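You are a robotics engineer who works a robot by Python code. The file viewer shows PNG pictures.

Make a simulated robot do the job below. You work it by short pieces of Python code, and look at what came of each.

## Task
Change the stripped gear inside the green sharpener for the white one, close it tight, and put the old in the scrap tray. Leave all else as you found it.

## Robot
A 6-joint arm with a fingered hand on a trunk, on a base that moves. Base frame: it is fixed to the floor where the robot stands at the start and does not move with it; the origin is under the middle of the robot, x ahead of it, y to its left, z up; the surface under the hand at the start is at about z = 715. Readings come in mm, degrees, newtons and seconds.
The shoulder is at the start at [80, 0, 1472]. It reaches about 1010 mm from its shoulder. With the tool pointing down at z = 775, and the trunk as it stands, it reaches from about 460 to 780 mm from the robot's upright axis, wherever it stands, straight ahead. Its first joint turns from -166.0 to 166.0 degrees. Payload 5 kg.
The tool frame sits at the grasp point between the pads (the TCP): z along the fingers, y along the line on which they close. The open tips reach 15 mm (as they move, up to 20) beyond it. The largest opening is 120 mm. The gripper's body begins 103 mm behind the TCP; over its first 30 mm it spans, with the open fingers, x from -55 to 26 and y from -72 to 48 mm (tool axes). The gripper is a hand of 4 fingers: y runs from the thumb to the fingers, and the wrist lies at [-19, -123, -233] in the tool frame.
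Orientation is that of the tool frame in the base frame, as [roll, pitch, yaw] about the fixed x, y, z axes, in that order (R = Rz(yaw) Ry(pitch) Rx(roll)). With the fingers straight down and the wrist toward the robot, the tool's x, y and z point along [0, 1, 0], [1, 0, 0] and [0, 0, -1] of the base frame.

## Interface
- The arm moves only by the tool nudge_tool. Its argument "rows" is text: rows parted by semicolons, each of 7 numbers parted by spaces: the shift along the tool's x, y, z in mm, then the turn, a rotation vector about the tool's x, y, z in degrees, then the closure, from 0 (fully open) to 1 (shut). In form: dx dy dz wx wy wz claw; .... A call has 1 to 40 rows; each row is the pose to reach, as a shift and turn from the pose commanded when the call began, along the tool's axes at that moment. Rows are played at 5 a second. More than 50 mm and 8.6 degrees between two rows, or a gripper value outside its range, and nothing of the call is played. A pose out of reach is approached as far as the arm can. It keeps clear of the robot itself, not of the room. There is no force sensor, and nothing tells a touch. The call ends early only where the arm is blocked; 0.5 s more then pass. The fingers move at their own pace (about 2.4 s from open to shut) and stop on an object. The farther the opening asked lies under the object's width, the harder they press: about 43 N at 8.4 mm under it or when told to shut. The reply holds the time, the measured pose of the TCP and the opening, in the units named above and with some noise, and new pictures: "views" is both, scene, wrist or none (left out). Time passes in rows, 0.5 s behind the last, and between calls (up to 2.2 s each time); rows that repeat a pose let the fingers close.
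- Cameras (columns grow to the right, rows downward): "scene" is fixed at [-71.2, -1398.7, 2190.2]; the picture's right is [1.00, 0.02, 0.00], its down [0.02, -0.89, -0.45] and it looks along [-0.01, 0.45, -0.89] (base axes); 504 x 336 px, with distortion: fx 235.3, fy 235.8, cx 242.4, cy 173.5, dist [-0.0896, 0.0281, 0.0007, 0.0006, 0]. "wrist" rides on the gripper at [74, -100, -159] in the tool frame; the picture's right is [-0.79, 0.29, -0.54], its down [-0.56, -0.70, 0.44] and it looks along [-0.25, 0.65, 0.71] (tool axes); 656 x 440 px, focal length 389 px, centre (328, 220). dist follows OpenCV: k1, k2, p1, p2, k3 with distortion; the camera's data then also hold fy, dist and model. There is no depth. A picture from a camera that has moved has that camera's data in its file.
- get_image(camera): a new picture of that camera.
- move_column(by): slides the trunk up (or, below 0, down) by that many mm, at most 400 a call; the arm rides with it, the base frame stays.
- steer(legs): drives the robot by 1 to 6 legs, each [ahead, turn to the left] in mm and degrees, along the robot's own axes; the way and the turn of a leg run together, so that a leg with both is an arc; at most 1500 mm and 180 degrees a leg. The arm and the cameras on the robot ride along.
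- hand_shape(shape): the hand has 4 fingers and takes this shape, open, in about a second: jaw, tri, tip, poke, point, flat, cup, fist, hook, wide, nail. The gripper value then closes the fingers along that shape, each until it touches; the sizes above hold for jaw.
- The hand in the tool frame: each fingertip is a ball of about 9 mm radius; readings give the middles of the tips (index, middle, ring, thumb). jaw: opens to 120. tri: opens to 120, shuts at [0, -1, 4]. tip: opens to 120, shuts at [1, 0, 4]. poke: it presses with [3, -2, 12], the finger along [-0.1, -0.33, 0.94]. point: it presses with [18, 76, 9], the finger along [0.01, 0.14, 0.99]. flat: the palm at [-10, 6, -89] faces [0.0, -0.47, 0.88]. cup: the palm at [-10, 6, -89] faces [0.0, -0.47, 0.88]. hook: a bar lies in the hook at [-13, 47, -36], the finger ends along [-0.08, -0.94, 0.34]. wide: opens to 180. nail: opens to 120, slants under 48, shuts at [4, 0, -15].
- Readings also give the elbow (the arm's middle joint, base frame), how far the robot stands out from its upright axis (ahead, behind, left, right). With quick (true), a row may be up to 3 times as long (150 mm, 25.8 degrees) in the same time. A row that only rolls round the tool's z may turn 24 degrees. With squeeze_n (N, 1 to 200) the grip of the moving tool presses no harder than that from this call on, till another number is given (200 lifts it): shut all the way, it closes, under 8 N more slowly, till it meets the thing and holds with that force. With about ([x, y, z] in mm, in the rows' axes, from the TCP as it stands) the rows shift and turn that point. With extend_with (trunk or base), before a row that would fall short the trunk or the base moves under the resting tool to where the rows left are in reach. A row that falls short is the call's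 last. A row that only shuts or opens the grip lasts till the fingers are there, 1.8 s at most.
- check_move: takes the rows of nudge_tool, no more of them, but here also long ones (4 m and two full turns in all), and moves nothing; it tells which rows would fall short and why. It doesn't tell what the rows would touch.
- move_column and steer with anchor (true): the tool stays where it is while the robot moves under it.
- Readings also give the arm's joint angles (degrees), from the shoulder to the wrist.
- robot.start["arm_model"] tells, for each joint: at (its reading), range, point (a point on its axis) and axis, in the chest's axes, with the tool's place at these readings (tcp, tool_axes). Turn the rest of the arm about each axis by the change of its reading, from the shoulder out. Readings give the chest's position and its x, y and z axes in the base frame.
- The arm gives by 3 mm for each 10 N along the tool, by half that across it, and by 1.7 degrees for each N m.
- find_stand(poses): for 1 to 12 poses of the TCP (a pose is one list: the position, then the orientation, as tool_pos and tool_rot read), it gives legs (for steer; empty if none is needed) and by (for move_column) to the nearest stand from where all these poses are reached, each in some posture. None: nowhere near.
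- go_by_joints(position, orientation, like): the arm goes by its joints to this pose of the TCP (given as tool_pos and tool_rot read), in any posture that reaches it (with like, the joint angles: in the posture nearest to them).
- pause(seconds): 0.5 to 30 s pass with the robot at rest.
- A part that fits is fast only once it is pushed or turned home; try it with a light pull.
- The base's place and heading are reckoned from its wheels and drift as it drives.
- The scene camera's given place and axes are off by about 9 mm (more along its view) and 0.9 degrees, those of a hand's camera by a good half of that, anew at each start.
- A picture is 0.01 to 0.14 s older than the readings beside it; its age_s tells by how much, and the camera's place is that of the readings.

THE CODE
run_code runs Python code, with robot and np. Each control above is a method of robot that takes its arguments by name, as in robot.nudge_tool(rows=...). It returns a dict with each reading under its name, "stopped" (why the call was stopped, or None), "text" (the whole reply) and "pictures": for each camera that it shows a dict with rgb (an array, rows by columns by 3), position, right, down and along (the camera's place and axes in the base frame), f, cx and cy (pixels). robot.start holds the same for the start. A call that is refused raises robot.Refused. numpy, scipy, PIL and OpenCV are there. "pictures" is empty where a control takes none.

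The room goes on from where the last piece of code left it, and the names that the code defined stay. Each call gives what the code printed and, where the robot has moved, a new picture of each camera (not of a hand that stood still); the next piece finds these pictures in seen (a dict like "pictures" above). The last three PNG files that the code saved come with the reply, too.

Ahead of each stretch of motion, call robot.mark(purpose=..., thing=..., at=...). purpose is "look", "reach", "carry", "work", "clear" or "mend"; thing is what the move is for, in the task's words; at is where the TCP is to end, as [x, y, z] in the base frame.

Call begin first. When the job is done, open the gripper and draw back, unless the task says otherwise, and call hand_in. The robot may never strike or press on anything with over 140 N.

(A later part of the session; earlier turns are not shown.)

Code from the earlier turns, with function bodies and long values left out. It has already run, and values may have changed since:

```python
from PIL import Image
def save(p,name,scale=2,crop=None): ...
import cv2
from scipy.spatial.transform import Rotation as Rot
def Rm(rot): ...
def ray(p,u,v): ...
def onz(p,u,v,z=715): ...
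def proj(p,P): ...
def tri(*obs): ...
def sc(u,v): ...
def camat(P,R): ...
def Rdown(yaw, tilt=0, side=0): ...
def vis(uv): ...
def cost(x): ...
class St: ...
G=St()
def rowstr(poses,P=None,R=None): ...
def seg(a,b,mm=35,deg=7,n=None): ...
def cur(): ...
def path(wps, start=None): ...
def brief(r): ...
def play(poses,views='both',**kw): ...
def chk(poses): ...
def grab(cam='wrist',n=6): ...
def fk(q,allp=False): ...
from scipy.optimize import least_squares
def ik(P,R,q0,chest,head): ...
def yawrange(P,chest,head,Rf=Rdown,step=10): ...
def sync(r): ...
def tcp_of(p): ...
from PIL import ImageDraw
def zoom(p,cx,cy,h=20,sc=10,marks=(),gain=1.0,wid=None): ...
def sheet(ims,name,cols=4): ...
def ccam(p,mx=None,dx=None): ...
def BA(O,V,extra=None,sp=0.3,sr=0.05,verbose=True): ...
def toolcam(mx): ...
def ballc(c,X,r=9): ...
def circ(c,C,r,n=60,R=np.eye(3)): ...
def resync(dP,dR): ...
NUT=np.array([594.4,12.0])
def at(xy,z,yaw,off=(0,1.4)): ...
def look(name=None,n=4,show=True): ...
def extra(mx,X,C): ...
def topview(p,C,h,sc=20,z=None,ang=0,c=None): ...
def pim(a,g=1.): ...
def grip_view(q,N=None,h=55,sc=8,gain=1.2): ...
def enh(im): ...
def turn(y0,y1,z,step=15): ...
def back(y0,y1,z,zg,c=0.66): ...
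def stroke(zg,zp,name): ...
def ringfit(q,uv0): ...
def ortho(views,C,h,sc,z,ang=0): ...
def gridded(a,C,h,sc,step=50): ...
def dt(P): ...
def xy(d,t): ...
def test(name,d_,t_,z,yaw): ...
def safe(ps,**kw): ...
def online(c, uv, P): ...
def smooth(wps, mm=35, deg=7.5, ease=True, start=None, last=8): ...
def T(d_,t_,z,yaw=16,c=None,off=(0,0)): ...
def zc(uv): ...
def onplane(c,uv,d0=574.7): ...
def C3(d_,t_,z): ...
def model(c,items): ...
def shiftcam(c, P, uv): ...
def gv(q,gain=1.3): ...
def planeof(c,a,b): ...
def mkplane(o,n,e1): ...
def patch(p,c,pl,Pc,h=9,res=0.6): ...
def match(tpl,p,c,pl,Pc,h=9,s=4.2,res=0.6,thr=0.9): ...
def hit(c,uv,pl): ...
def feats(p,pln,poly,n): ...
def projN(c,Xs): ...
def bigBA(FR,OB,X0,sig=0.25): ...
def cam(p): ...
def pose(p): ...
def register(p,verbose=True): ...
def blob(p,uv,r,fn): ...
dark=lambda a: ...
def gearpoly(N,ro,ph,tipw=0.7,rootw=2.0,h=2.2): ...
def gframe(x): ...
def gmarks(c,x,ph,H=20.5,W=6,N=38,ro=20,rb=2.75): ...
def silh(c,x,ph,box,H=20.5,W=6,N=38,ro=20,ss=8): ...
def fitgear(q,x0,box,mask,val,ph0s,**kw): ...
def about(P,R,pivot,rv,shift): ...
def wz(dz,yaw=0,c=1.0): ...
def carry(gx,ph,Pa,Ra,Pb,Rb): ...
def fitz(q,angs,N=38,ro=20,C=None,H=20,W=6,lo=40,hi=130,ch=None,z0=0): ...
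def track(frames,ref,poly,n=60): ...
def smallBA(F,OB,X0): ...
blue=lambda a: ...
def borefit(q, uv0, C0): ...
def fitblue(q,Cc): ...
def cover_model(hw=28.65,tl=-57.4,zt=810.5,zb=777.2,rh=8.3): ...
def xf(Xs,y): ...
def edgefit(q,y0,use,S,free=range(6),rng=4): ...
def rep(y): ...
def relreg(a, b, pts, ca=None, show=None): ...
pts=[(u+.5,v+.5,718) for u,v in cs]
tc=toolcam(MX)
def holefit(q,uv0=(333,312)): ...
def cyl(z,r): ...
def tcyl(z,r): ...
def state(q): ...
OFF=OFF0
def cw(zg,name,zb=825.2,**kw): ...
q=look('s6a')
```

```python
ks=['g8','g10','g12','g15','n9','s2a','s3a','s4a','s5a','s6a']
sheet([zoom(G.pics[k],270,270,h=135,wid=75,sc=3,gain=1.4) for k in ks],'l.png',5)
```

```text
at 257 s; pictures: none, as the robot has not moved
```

View /workdir/runs/start0/l.png

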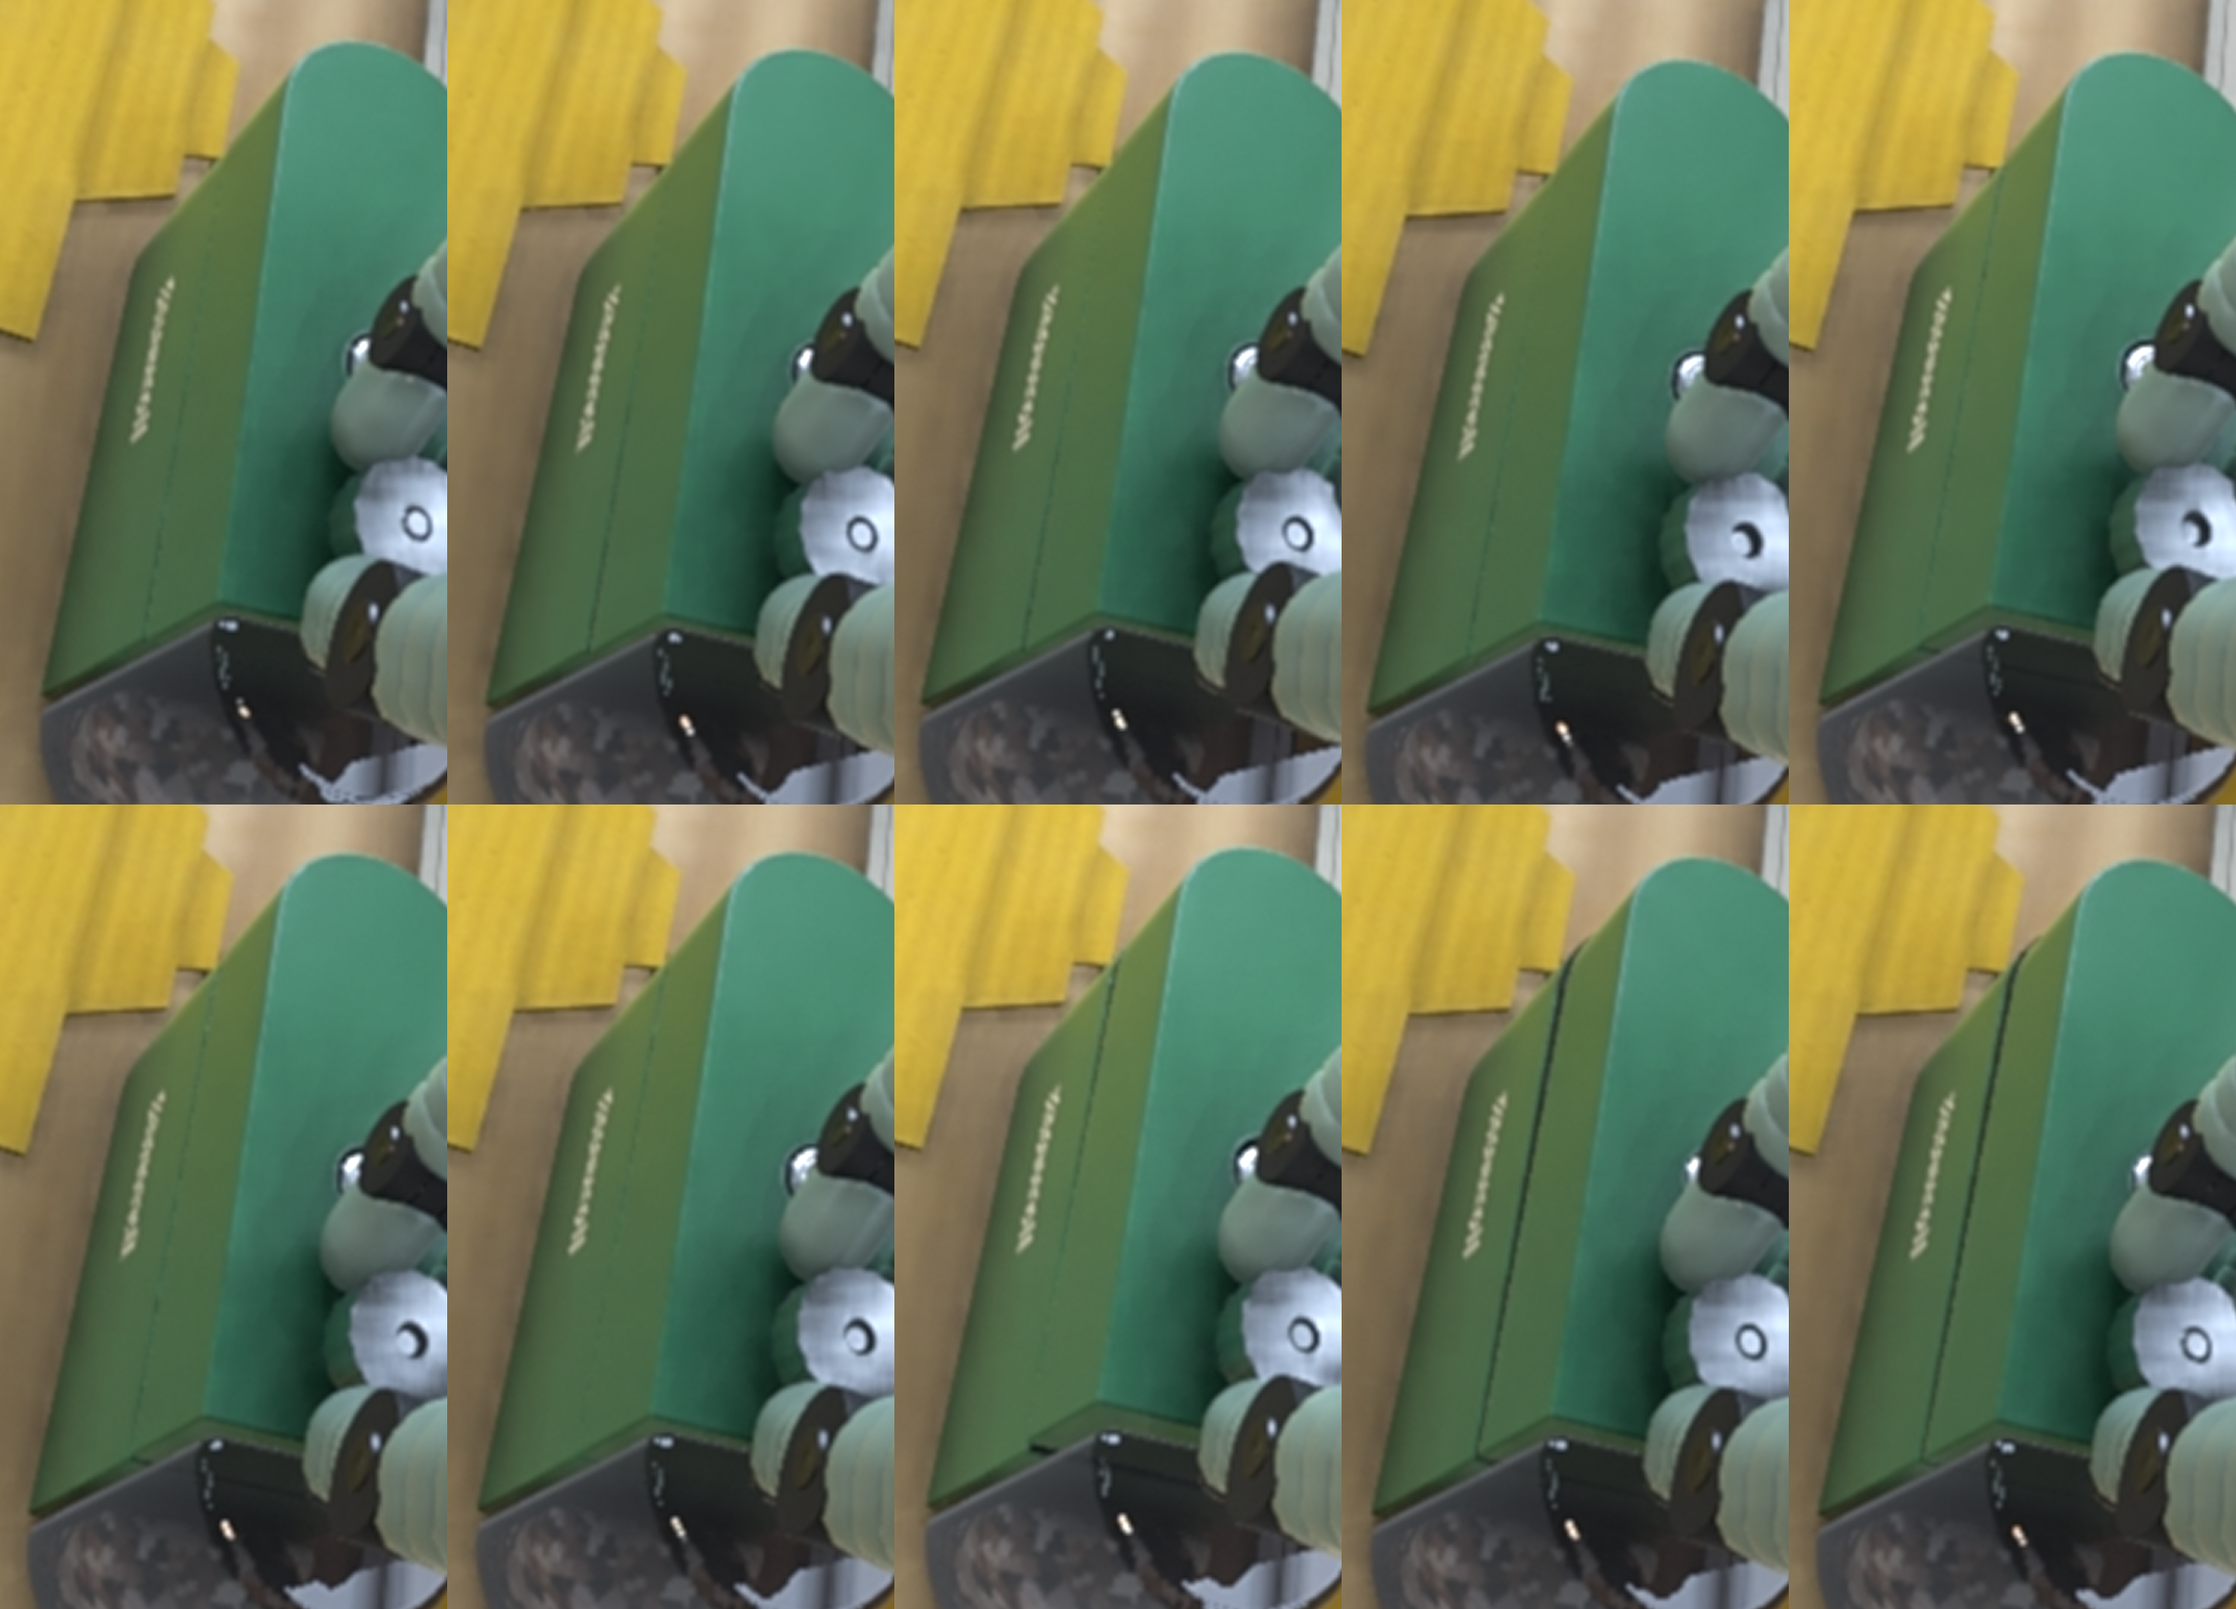

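```python
ks=['g8','g10','g15','n9','s3a','s4a','s5a','s6a']
for k in ks:
    q=G.pics[k];dx,_,_=relreg(G.pics['g16'],q,pts);q['dx']=dx;print(k,pose(q)[0])
def rect(q,z,d0=520,d1=630,t0=-185,t1=10,res=0.25):
    c=cam(q);tt,dd=np.meshgrid(np.arange(t1,t0,-res),np.arange(d1,d0,-res))
    e_d=xy(1,0)-xy(0,0);e_t=xy(0,1)-xy(0,0)
    W=np.c_[dd.ravel()[:,None]*e_d+tt.ravel()[:,None]*e_t+xy(0,0),np.full(tt.size,z)]
    u=projN(c,W)
    return cv2.remap(q['rgbf'].astype(np.float32),(u[:,0]-.5).reshape(tt.shape).astype(np.float32),(u[:,1]-.5).reshape(tt.shape).astype(np.float32),cv2.INTER_CUBIC)
ims=[]
for k in ks:
    im=Image.fromarray(np.clip(rect(G.pics[k],808.5)*1.4,0,255).astype(np.uint8));d=ImageDraw.Draw(im)
    for dd in (545,550,555): d.line([0,(630-dd)*4,780,(630-dd)*4],fill=(255,0,0))
    d.text((5,5),k);ims.append(im)
sheet(ims,'m.png',2)
```

```text
34 dx [-1.14 -0.3   0.12 -0.02 -0.02 -0.07] rms 0.1
g8 [593.     9.55 823.63]
36 dx [-0.97 -0.23  0.29  0.11  0.11  0.04] rms 0.42
g10 [592.56  11.54 824.07]
36 dx [-1.17 -1.13 -0.15  0.04  0.04  0.09] rms 0.18
g15 [593.47  12.83 827.5 ]
37 dx [-0.21  1.35  0.54  0.11  0.06  0.03] rms 0.19
n9 [593.77  10.62 827.71]
36 dx [-1.17 -0.62  0.6   0.08 -0.03  0.07] rms 0.16
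s3a [593.78  12.19 824.11]
37 dx [-0.58 -0.49 -0.36 -0.01  0.03 -0.06] rms 0.57
s4a [594.12  11.5  825.05]
37 dx [-0.46  0.56 -0.57  0.11 -0.04 -0.02] rms 0.34
s5a [593.42  12.68 824.03]
36 dx [-1.45  0.32  0.09  0.04 -0.03  0.1 ] rms 0.1
s6a [593.54  13.12 824.24]
at 257 s; pictures: m.png
```

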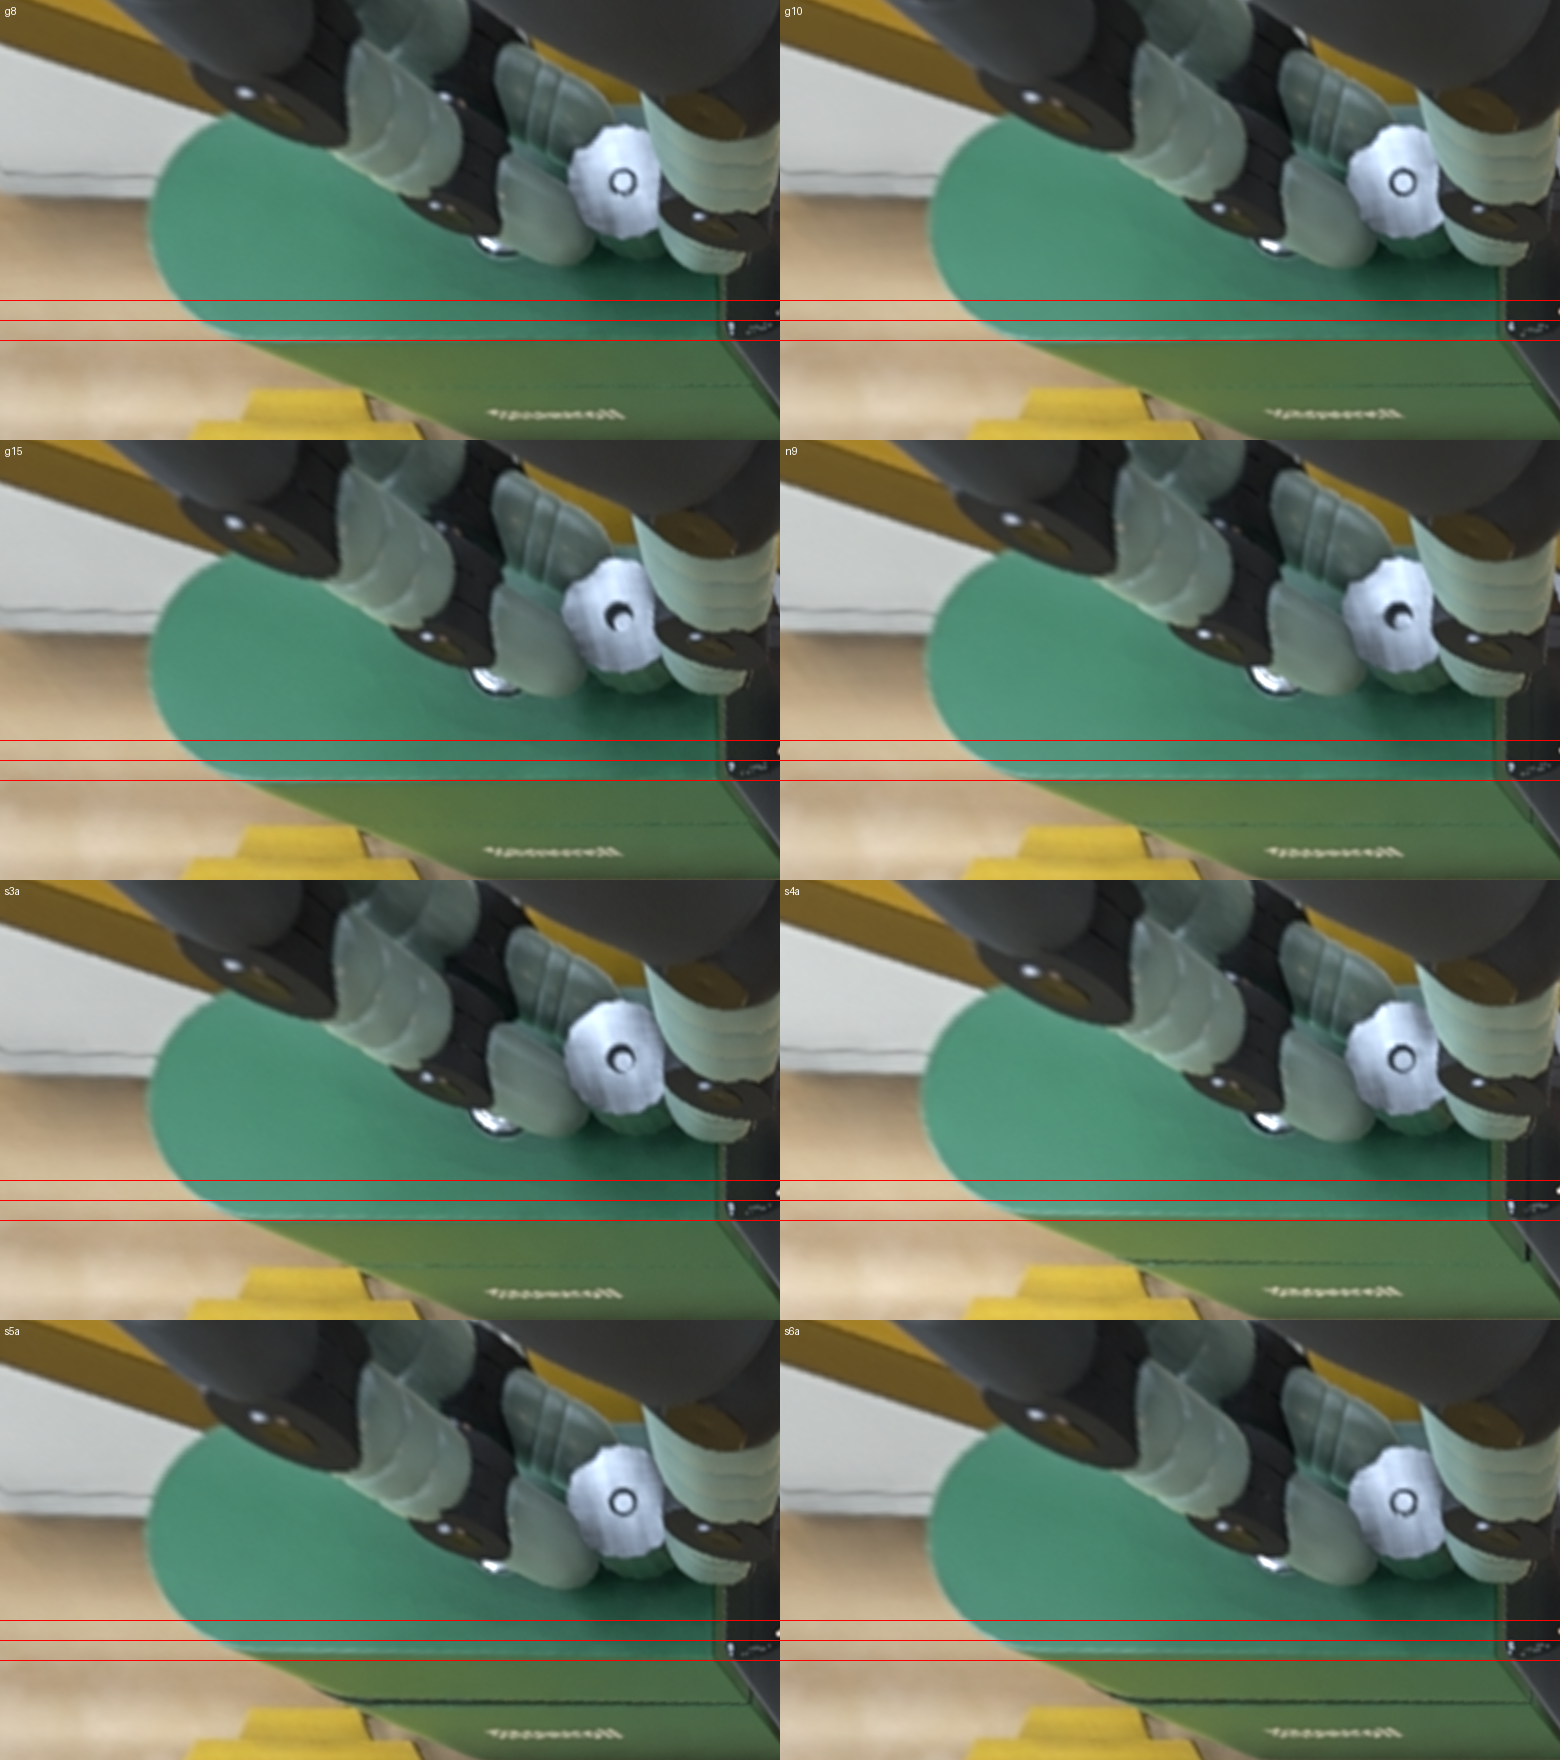

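```python
def coverpose(q,verbose=True):
    im=rect(q,808.5);g=cv2.GaussianBlur(im[:,:,2]-0.3*im[:,:,0],(0,0),1.0)
    T_,D_=[],[]
    for t in np.arange(-62,-166,-4):
        x=int((10-t)*4);col=g[:,x-8:x+8].mean(1);y0,y1=int((630-551)*4),int((630-540)*4)
        gr=-np.gradient(col)[y0:y1];j=gr.argmax();w=np.clip(gr[max(j-5,0):j+6]-gr[j]*.4,0,None);jj=(w*np.arange(max(j-5,0),max(j-5,0)+len(w))).sum()/w.sum()
        T_.append(t);D_.append(630-(y0+jj)/4)
    k=np.polyfit(np.array(T_)+153,D_,1)
    # round end
    g2=cv2.GaussianBlur(im[:,:,0],(0,0),1.0);E=[]
    for dd in np.arange(556,578,2):
        y=int((630-dd)*4);row=g2[y-2:y+3].mean(0);x0,x1=int((10+20)*4),int((10+42)*4)
        gr=-np.gradient(row)[x0:x1];j=gr.argmax();w=np.clip(gr[max(j-5,0):j+6]-gr[j]*.4,0,None);jj=(w*np.arange(max(j-5,0),max(j-5,0)+len(w))).sum()/w.sum()
        E.append((dd,10-(x0+jj)/4))
    E=np.array(E);r=least_squares(lambda c:np.hypot(E[:,0]-c[0],E[:,1]-c[1])-29.5,[574,-57])
    o=np.array([k[1],np.degrees(k[0]),r.x[0],r.x[1]])
    if verbose: print('front edge at stud %.2f  angle %.2f  round end centre %.2f %.2f'%tuple(o))
    return o
for k in ['g8','g10','g12','g13','g14','g15','g16','n7','n8','n9','s2a','s3a','s4a','s5a','s6a']:
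    q=G.pics[k]
    if 'dx' not in q and k!='g16':
        import io,contextlib
        with contextlib.redirect_stdout(io.StringIO()): q['dx']=relreg(G.pics['g16'],q,pts)[0]
    print(k,end=' ');coverpose(q)
```

```text
g8 front edge at stud 545.17  angle -0.33  round end centre 573.99 -57.15
g10 front edge at stud 545.40  angle -0.59  round end centre 573.60 -57.11
g12 front edge at stud 545.39  angle -0.54  round end centre 573.51 -57.12
g13 front edge at stud 545.31  angle -0.48  round end centre 573.70 -56.80
g14 front edge at stud 545.27  angle -0.43  round end centre 573.64 -56.94
g15 front edge at stud 545.26  angle -0.47  round end centre 573.71 -57.04
g16 front edge at stud 545.19  angle -0.43  round end centre 573.96 -56.76
n7 front edge at stud 544.93  angle 0.03  round end centre 574.68 -56.33
n8 front edge at stud 545.21  angle 0.08  round end centre 575.02 -56.28
n9 front edge at stud 545.07  angle 0.07  round end centre 574.37 -56.49
s2a front edge at stud 545.02  angle 0.08  round end centre 574.50 -56.22
s3a front edge at stud 544.69  angle 0.28  round end centre 574.41 -57.00
s4a front edge at stud 545.06  angle 0.71  round end centre 575.95 -55.19
s5a front edge at stud 545.74  angle 0.71  round end centre 576.21 -56.54
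s6a front edge at stud 545.89  angle 0.59  round end centre 575.88 -57.06
at 257 s; pictures: none, as the robot has not moved
```

```python
r=play(turn(90,-60,823.0,18),views=None)
q=look('s6m');print(q['ft'][[0,1,3]].tolist())
sheet([zoom(G.pics[k],325,312,h=42,wid=46,sc=7,gain=1.3) for k in ['s6a','s6m','g4','g6']],'n.png',2)
```

```text
{'time_s': 259.6, 'tool_pos': [596.4, 9.9, 824.9], 'tool_rot': [-179.8, 0.0, 30.3], 'opening': 15.0, 'joint angles': [87.1, 5.4, 0.0, 100.5, -21.3, -75.6, 35.5], 'fingertips': [[11.6, 13.3, 5.0], [-11.5, 13.8, 5.0], [-32.8, -5.0, -78.2], [-1.7, -21.7, 3.4]], 'stopped': None}
  err [ 1.75 -1.67  1.9 ] [0.17 0.1  0.3 ]
true tcp [595.32   9.43 824.36] dP [ 0.67 -2.14  1.36] dR [ 0.14 -0.13  0.3 ]
[[11.6, 13.3, 5.0], [-11.5, 13.8, 5.0], [-1.7, -21.7, 3.4]]
at 260 s; pictures: scene, wrist, n.png
```

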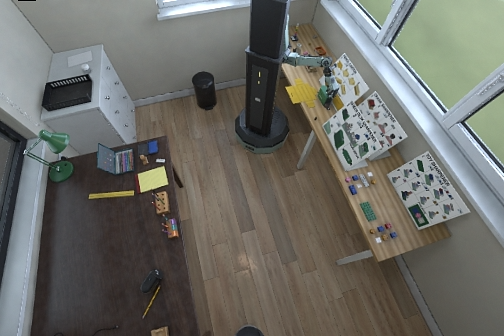

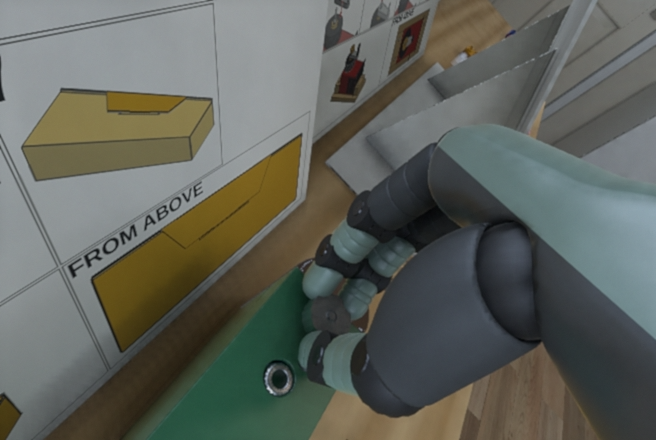

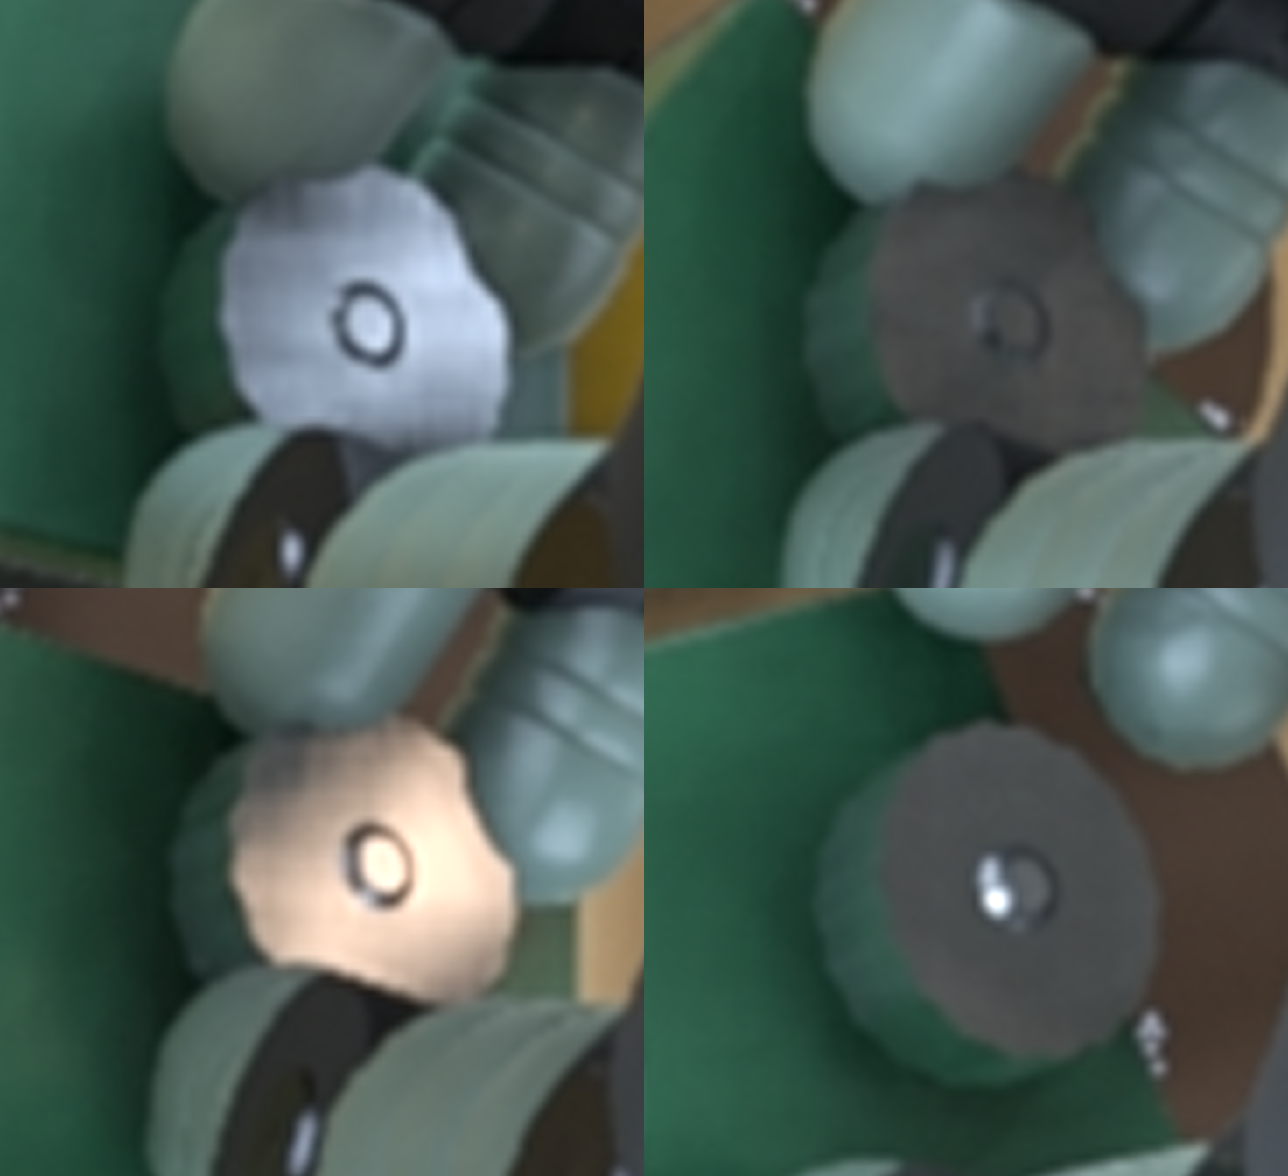

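```python
ps=[(*at(NUT,822.6,y,OFF),1.0) for y in (-64,-70,-77,-84,-90)]
r=play(ps,views=None,squeeze_n=15)
q=look('s6n',n=6);print(q['ft'][[0,1,3]].tolist())
for k in ['g3','g4','s6n']: print(k,ringfit(G.pics[k],(332.5,314) if k!='g4' else (333.5,310.5))[:4].round(2))
sheet([zoom(G.pics[k],325,312,h=42,wid=46,sc=7,gain=1.1) for k in ['s6m','s6n','g4','g3']],'o.png',2)
```

```text
{'time_s': 261.1, 'tool_pos': [594.2, 9.5, 824.2], 'tool_rot': [-179.8, 0.3, 0.0], 'opening': 14.7, 'joint angles': [81.1, 11.8, 0.0, 92.2, -34.9, -91.0, 67.2], 'fingertips': [[12.4, 11.9, 5.0], [-10.9, 12.8, 5.1], [-32.8, -5.0, -78.2], [1.6, -20.7, 3.2]], 'stopped': None}
  err [-0.2 -2.   1.6] [ 0.2  0.3 -0. ]
true tcp [595.18   9.86 822.83] dP [ 0.78 -1.64  0.23] dR [0.02 0.13 0.08]
[[12.4, 11.9, 5.0], [-10.9, 12.8, 5.1], [1.6, -20.7, 3.2]]
g3 [332.63 314.72   0.08   0.11]
g4 [332.9  309.52   0.86  -0.02]
s6n [331.21 315.36   0.43   0.02]
at 261 s; pictures: scene, wrist, o.png
```

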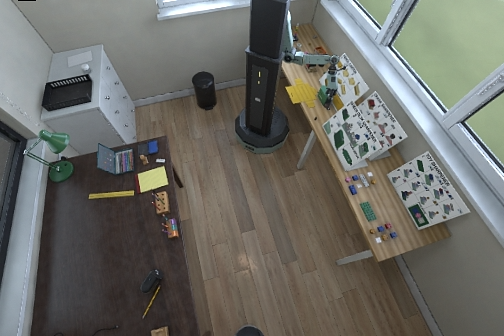

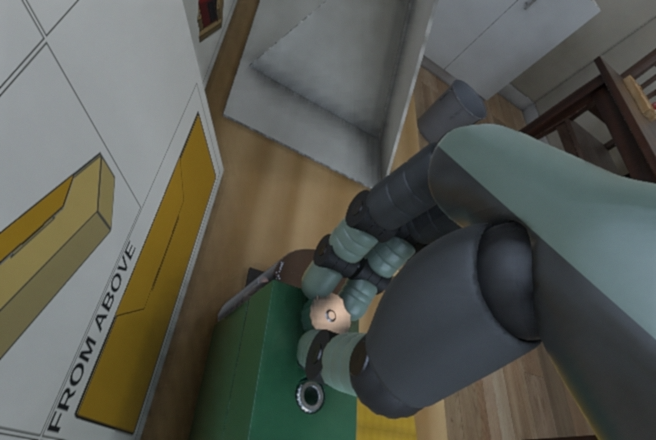

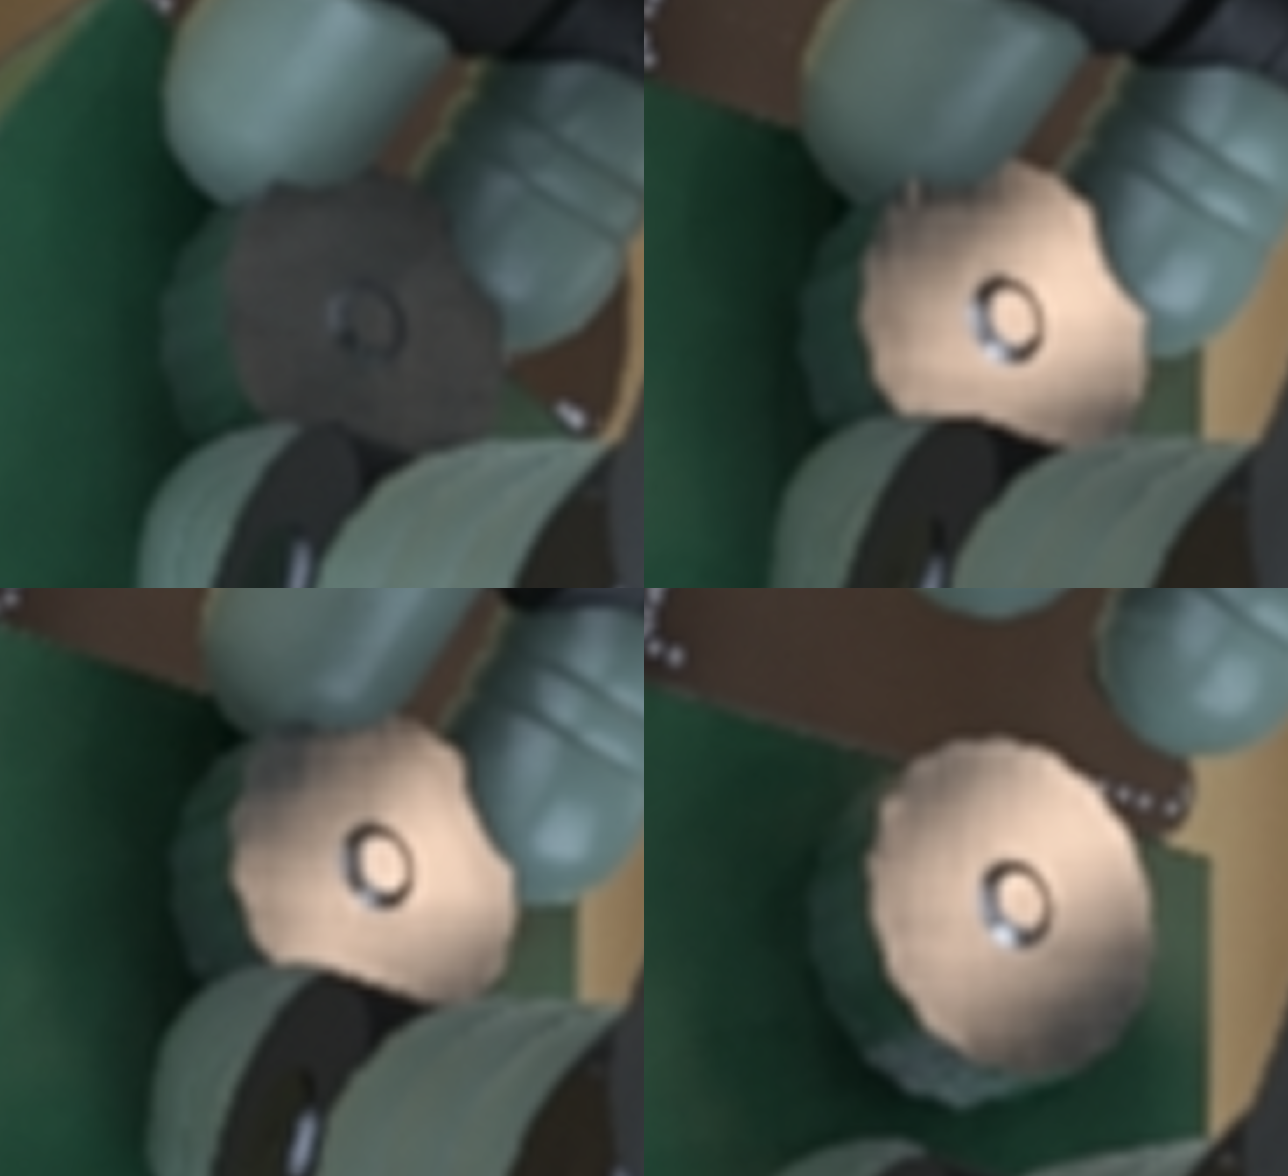

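```python
ps=[(*at(NUT,822.6,y,OFF),1.0) for y in (-94,-100,-107,-114,-120)]
r=play(ps,views=None)
q=look('s6o',n=8);print(q['ft'][[0,1,3]].tolist())
def nuttop(q,uv,sc=16,gain=1.0):
    C=onz(tc,uv[0],uv[1],0.0);im=topview(q,C,22,sc=sc,c=tc)
    lo,hi=np.percentile(im,2),np.percentile(im,99.5)
    return Image.fromarray((np.clip((im-lo)/(hi-lo),0,1)**.7*255).astype(np.uint8))
UV={'s6a':(331.8,316.5),'s6m':(331.2,316.3),'s6n':(331.2,315.5),'s6o':(331.2,315.5)}
sheet([nuttop(G.pics[k],UV[k]) for k in UV],'p.png',2)
```

```text
{'time_s': 262.6, 'tool_pos': [594.8, 9.9, 823.9], 'tool_rot': [-179.9, 0.1, -29.6], 'opening': 14.8, 'joint angles': [79.7, 20.7, 0.0, 79.2, -37.5, -106.0, 94.4], 'fingertips': [[12.4, 11.9, 5.0], [-10.9, 12.8, 5.1], [-32.8, -5.0, -78.2], [-0.1, -20.7, 3.6]], 'stopped': None}
  err [ 0.65 -1.67  1.3 ] [0.14 0.04 0.4 ]
true tcp [594.48   9.42 823.84] dP [ 0.33 -2.15  1.24] dR [-0.    0.12  0.34]
[[12.4, 11.9, 5.0], [-10.9, 12.8, 5.1], [-0.1, -20.7, 3.6]]
at 263 s; pictures: scene, wrist, p.png
```

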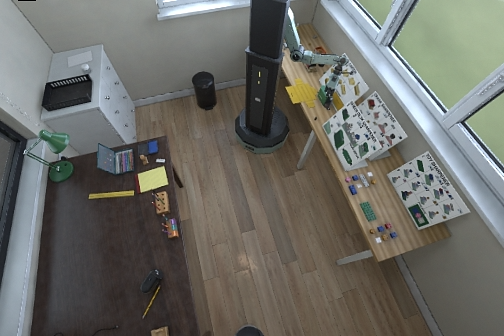

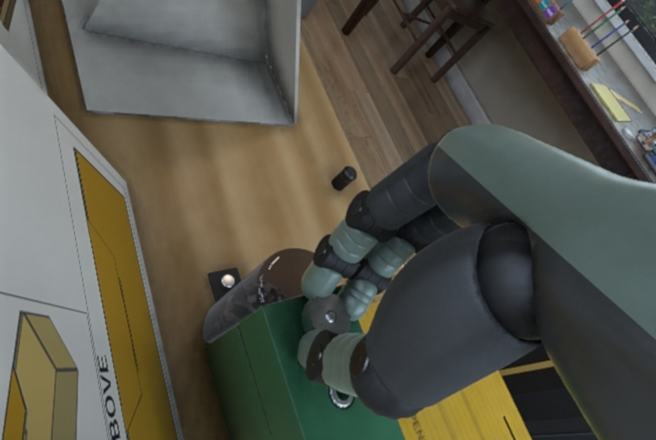

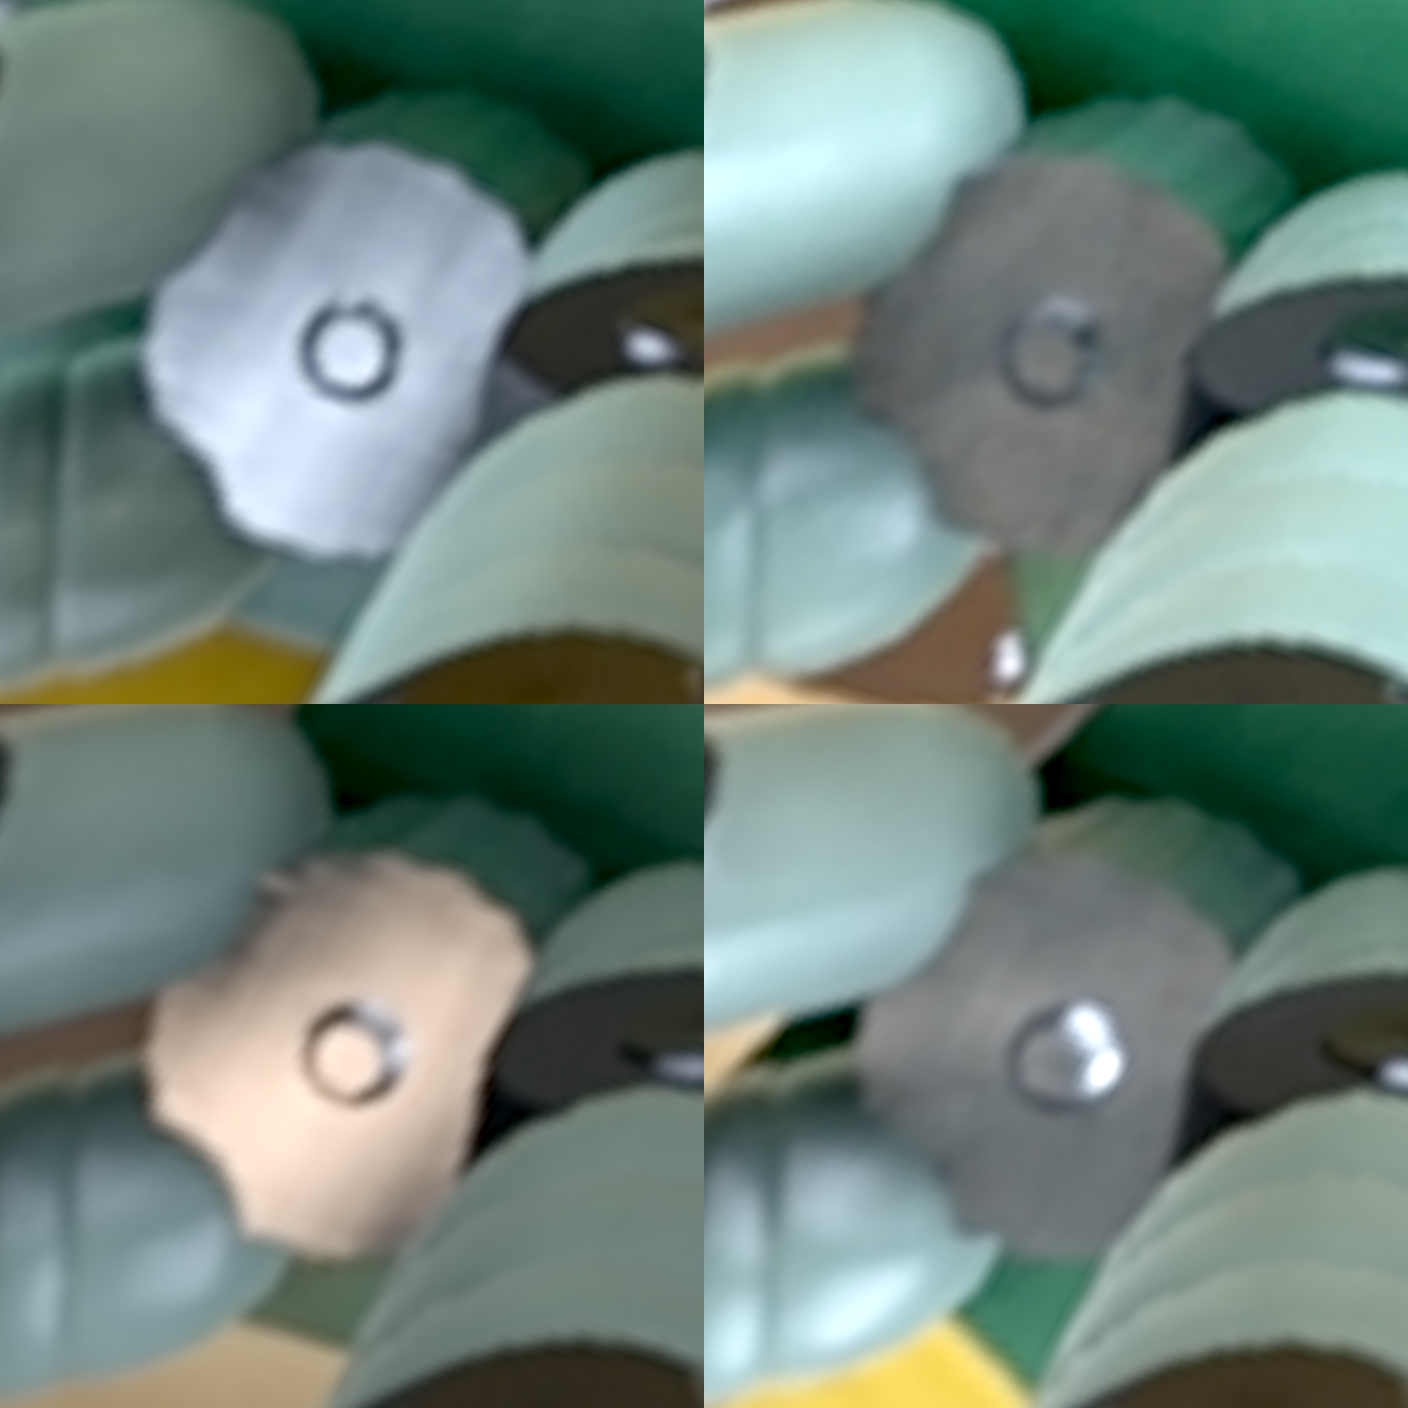

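```python
print(G.last['text'])
def yawlag(q):
    P,R=tcp_of(q);return Rot.from_matrix(R@q['cmd'][1].T).as_rotvec(degrees=True)[2]
for k in ['g3','g4','g5','g6','g7','g8','g9','g10','g12','s1','s2b','s3b','s4b','s5b','s6a','s6m','s6n','s6o']: print(k,round(yawlag(G.pics[k]),2),end='; ')
print()
def knurl(q,uv,plot=None):
    # radius of the lower rim's outline against the cover, by angle in the tool frame
    C=onz(tc,uv[0],uv[1],0.0)
    A=np.radians(np.arange(-95,5,1.0));rr=np.arange(10.5,15.5,.1)
    out=[]
    for z in (0.0,8.6):
        W=np.array([[C[0]+r*np.cos(a),C[1]+r*np.sin(a),z] for r in rr for a in A]);u=projN(tc,W)
        im=cv2.remap(q['rgbf'].astype(np.float32),(u[:,0]-.5).reshape(len(rr),-1).astype(np.float32),(u[:,1]-.5).reshape(len(rr),-1).astype(np.float32),cv2.INTER_CUBIC)
        out.append(im)
    return out
def side(q,uv):
    C=onz(tc,uv[0],uv[1],0.0);A=np.radians(np.arange(-60,50,.5));zz=np.arange(-3,12,.1)
    W=np.array([[C[0]+12.8*np.cos(a),C[1]+12.8*np.sin(a),z] for z in zz for a in A]);u=projN(tc,W)
    im=cv2.remap(q['rgbf'].astype(np.float32),(u[:,0]-.5).reshape(len(zz),-1).astype(np.float32),(u[:,1]-.5).reshape(len(zz),-1).astype(np.float32),cv2.INTER_CUBIC)
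    return im
def sideim(q,uv):
    im=side(q,uv);s=im[45:140,50:150];lo,hi=np.percentile(s,1),np.percentile(s,99)
    return Image.fromarray((np.clip((im-lo)/(hi-lo),0,1)*255).astype(np.uint8)).resize((220*5,150*2),Image.BICUBIC)
sheet([sideim(G.pics[k],UV[k]) for k in UV],'q.png',1)
```

```text
time_s: 262.6
tool_pos: [594.8, 9.9, 823.9]
tool_rot: [-179.9, 0.1, -29.6]
opening: 14.8
shape: tri
fingertips: [[12.4, 11.9, 5.0], [-10.9, 12.8, 5.1], [-32.8, -5.0, -78.2], [-0.1, -20.7, 3.6]]
joint angles: [79.7, 20.7, 0.0, 79.2, -37.5, -106.0, 94.4]
elbow: [314.6, 222.2, 1033.1]
joints allow a turn about the tool's z of: [20.0, -250.0]
trunk travel left (down, up): [-681.0, 159.0]
robot x, y, heading: [103.2, 201.0, 63.1]
stands out: [296.0, 296.0, 338.0, 623.0]
chest position: [103.7, 203.2, 1402.7]
chest axes: [[0.4517, 0.8922, 0.0005], [-0.8922, 0.4517, -0.0002], [-0.0004, -0.0003, 1.0]]
g3 -0.15; g4 -0.05; g5 -0.06; g6 -0.16; g7 -0.11; g8 -0.05; g9 0.15; g10 0.1; g12 0.38; s1 0.03; s2b 0.09; s3b -0.15; s4b -0.18; s5b 0.02; s6a 0.17; s6m 0.3; s6n 0.08; s6o 0.34;
at 263 s; pictures: q.png
```

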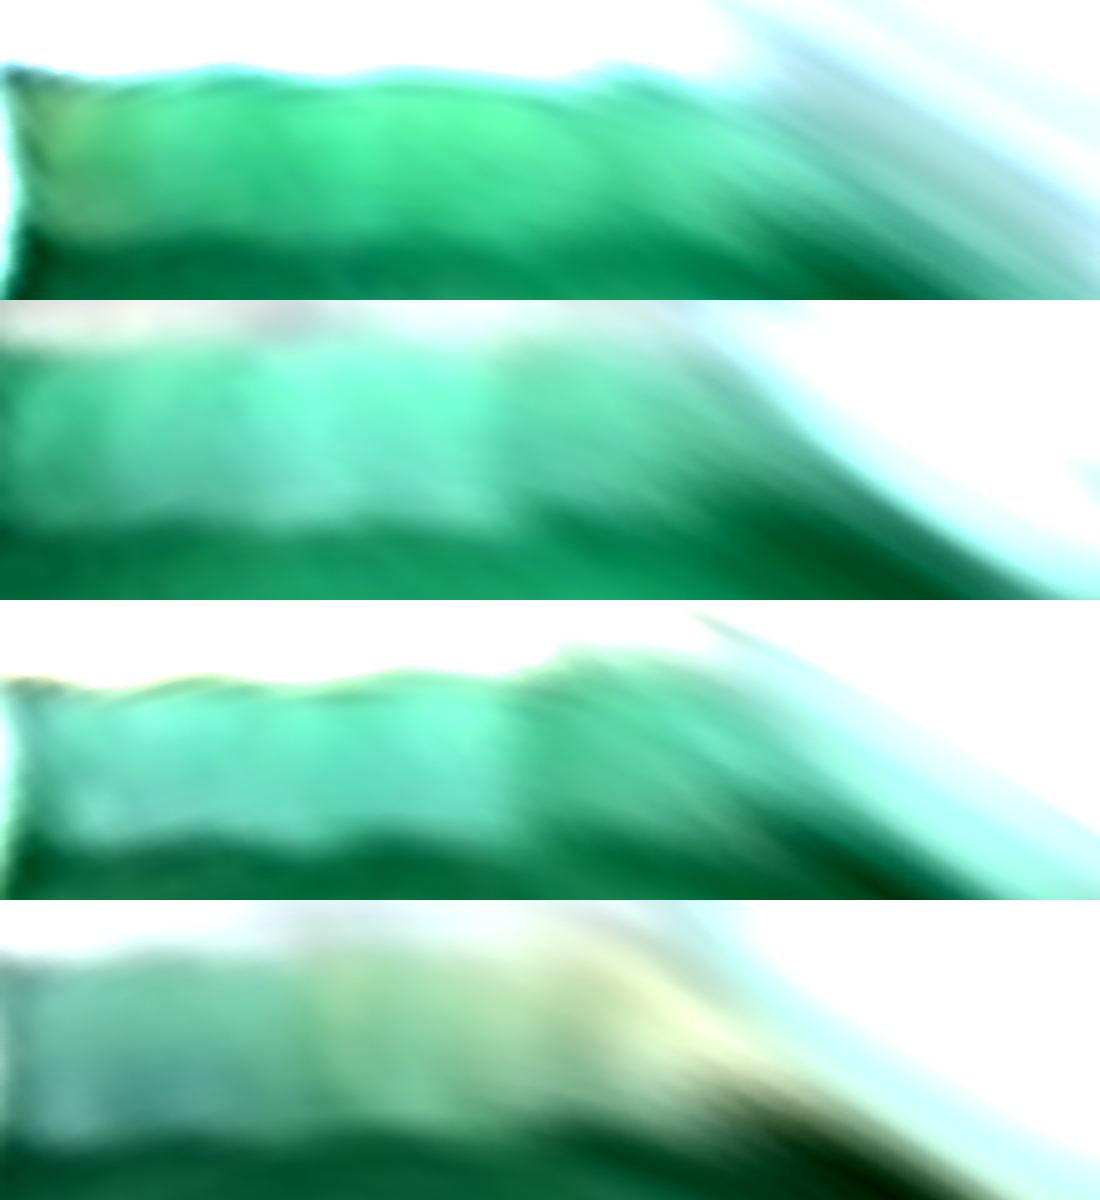

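```python
ps=[(*at(NUT,822.4,y,OFF),1.0) for y in (-120,-122.5,-125,-127.5,-130)]
r=safe(ps,squeeze_n=22)
q=look('s6p',n=8);print(q['ft'][[0,1,3]].tolist())
sheet([zoom(G.pics[k],325,312,h=42,wid=46,sc=7,gain=1.5) for k in ['s6o','s6p']],'r.png',2)
UV['s6p']=(331.2,315.5)
sheet([sideim(G.pics[k],UV[k]) for k in ['s6n','s6o','s6p']],'s.png',1)
```

```text
{'time_s': 263.9, 'tool_pos': [594.8, 10.1, 823.7], 'tool_rot': [-179.9, 0.4, -39.9], 'opening': 14.7, 'joint angles': [80.0, 24.2, 0.0, 73.8, -36.1, -110.4, 103.7], 'fingertips': [[11.3, 12.5, 4.7], [-12.4, 13.1, 4.1], [-32.8, -5.0, -78.2], [1.4, -21.7, 3.4]], 'stopped': None}
  err [ 0.72 -1.52  1.3 ] [0.33 0.24 0.1 ]
true tcp [594.82   9.7  823.16] dP [ 0.75 -1.92  0.76] dR [0.12 0.25 0.14]
[[11.3, 12.5, 4.7], [-12.4, 13.1, 4.1], [1.4, -21.7, 3.4]]
at 264 s; pictures: scene, wrist, r.png, s.png
```

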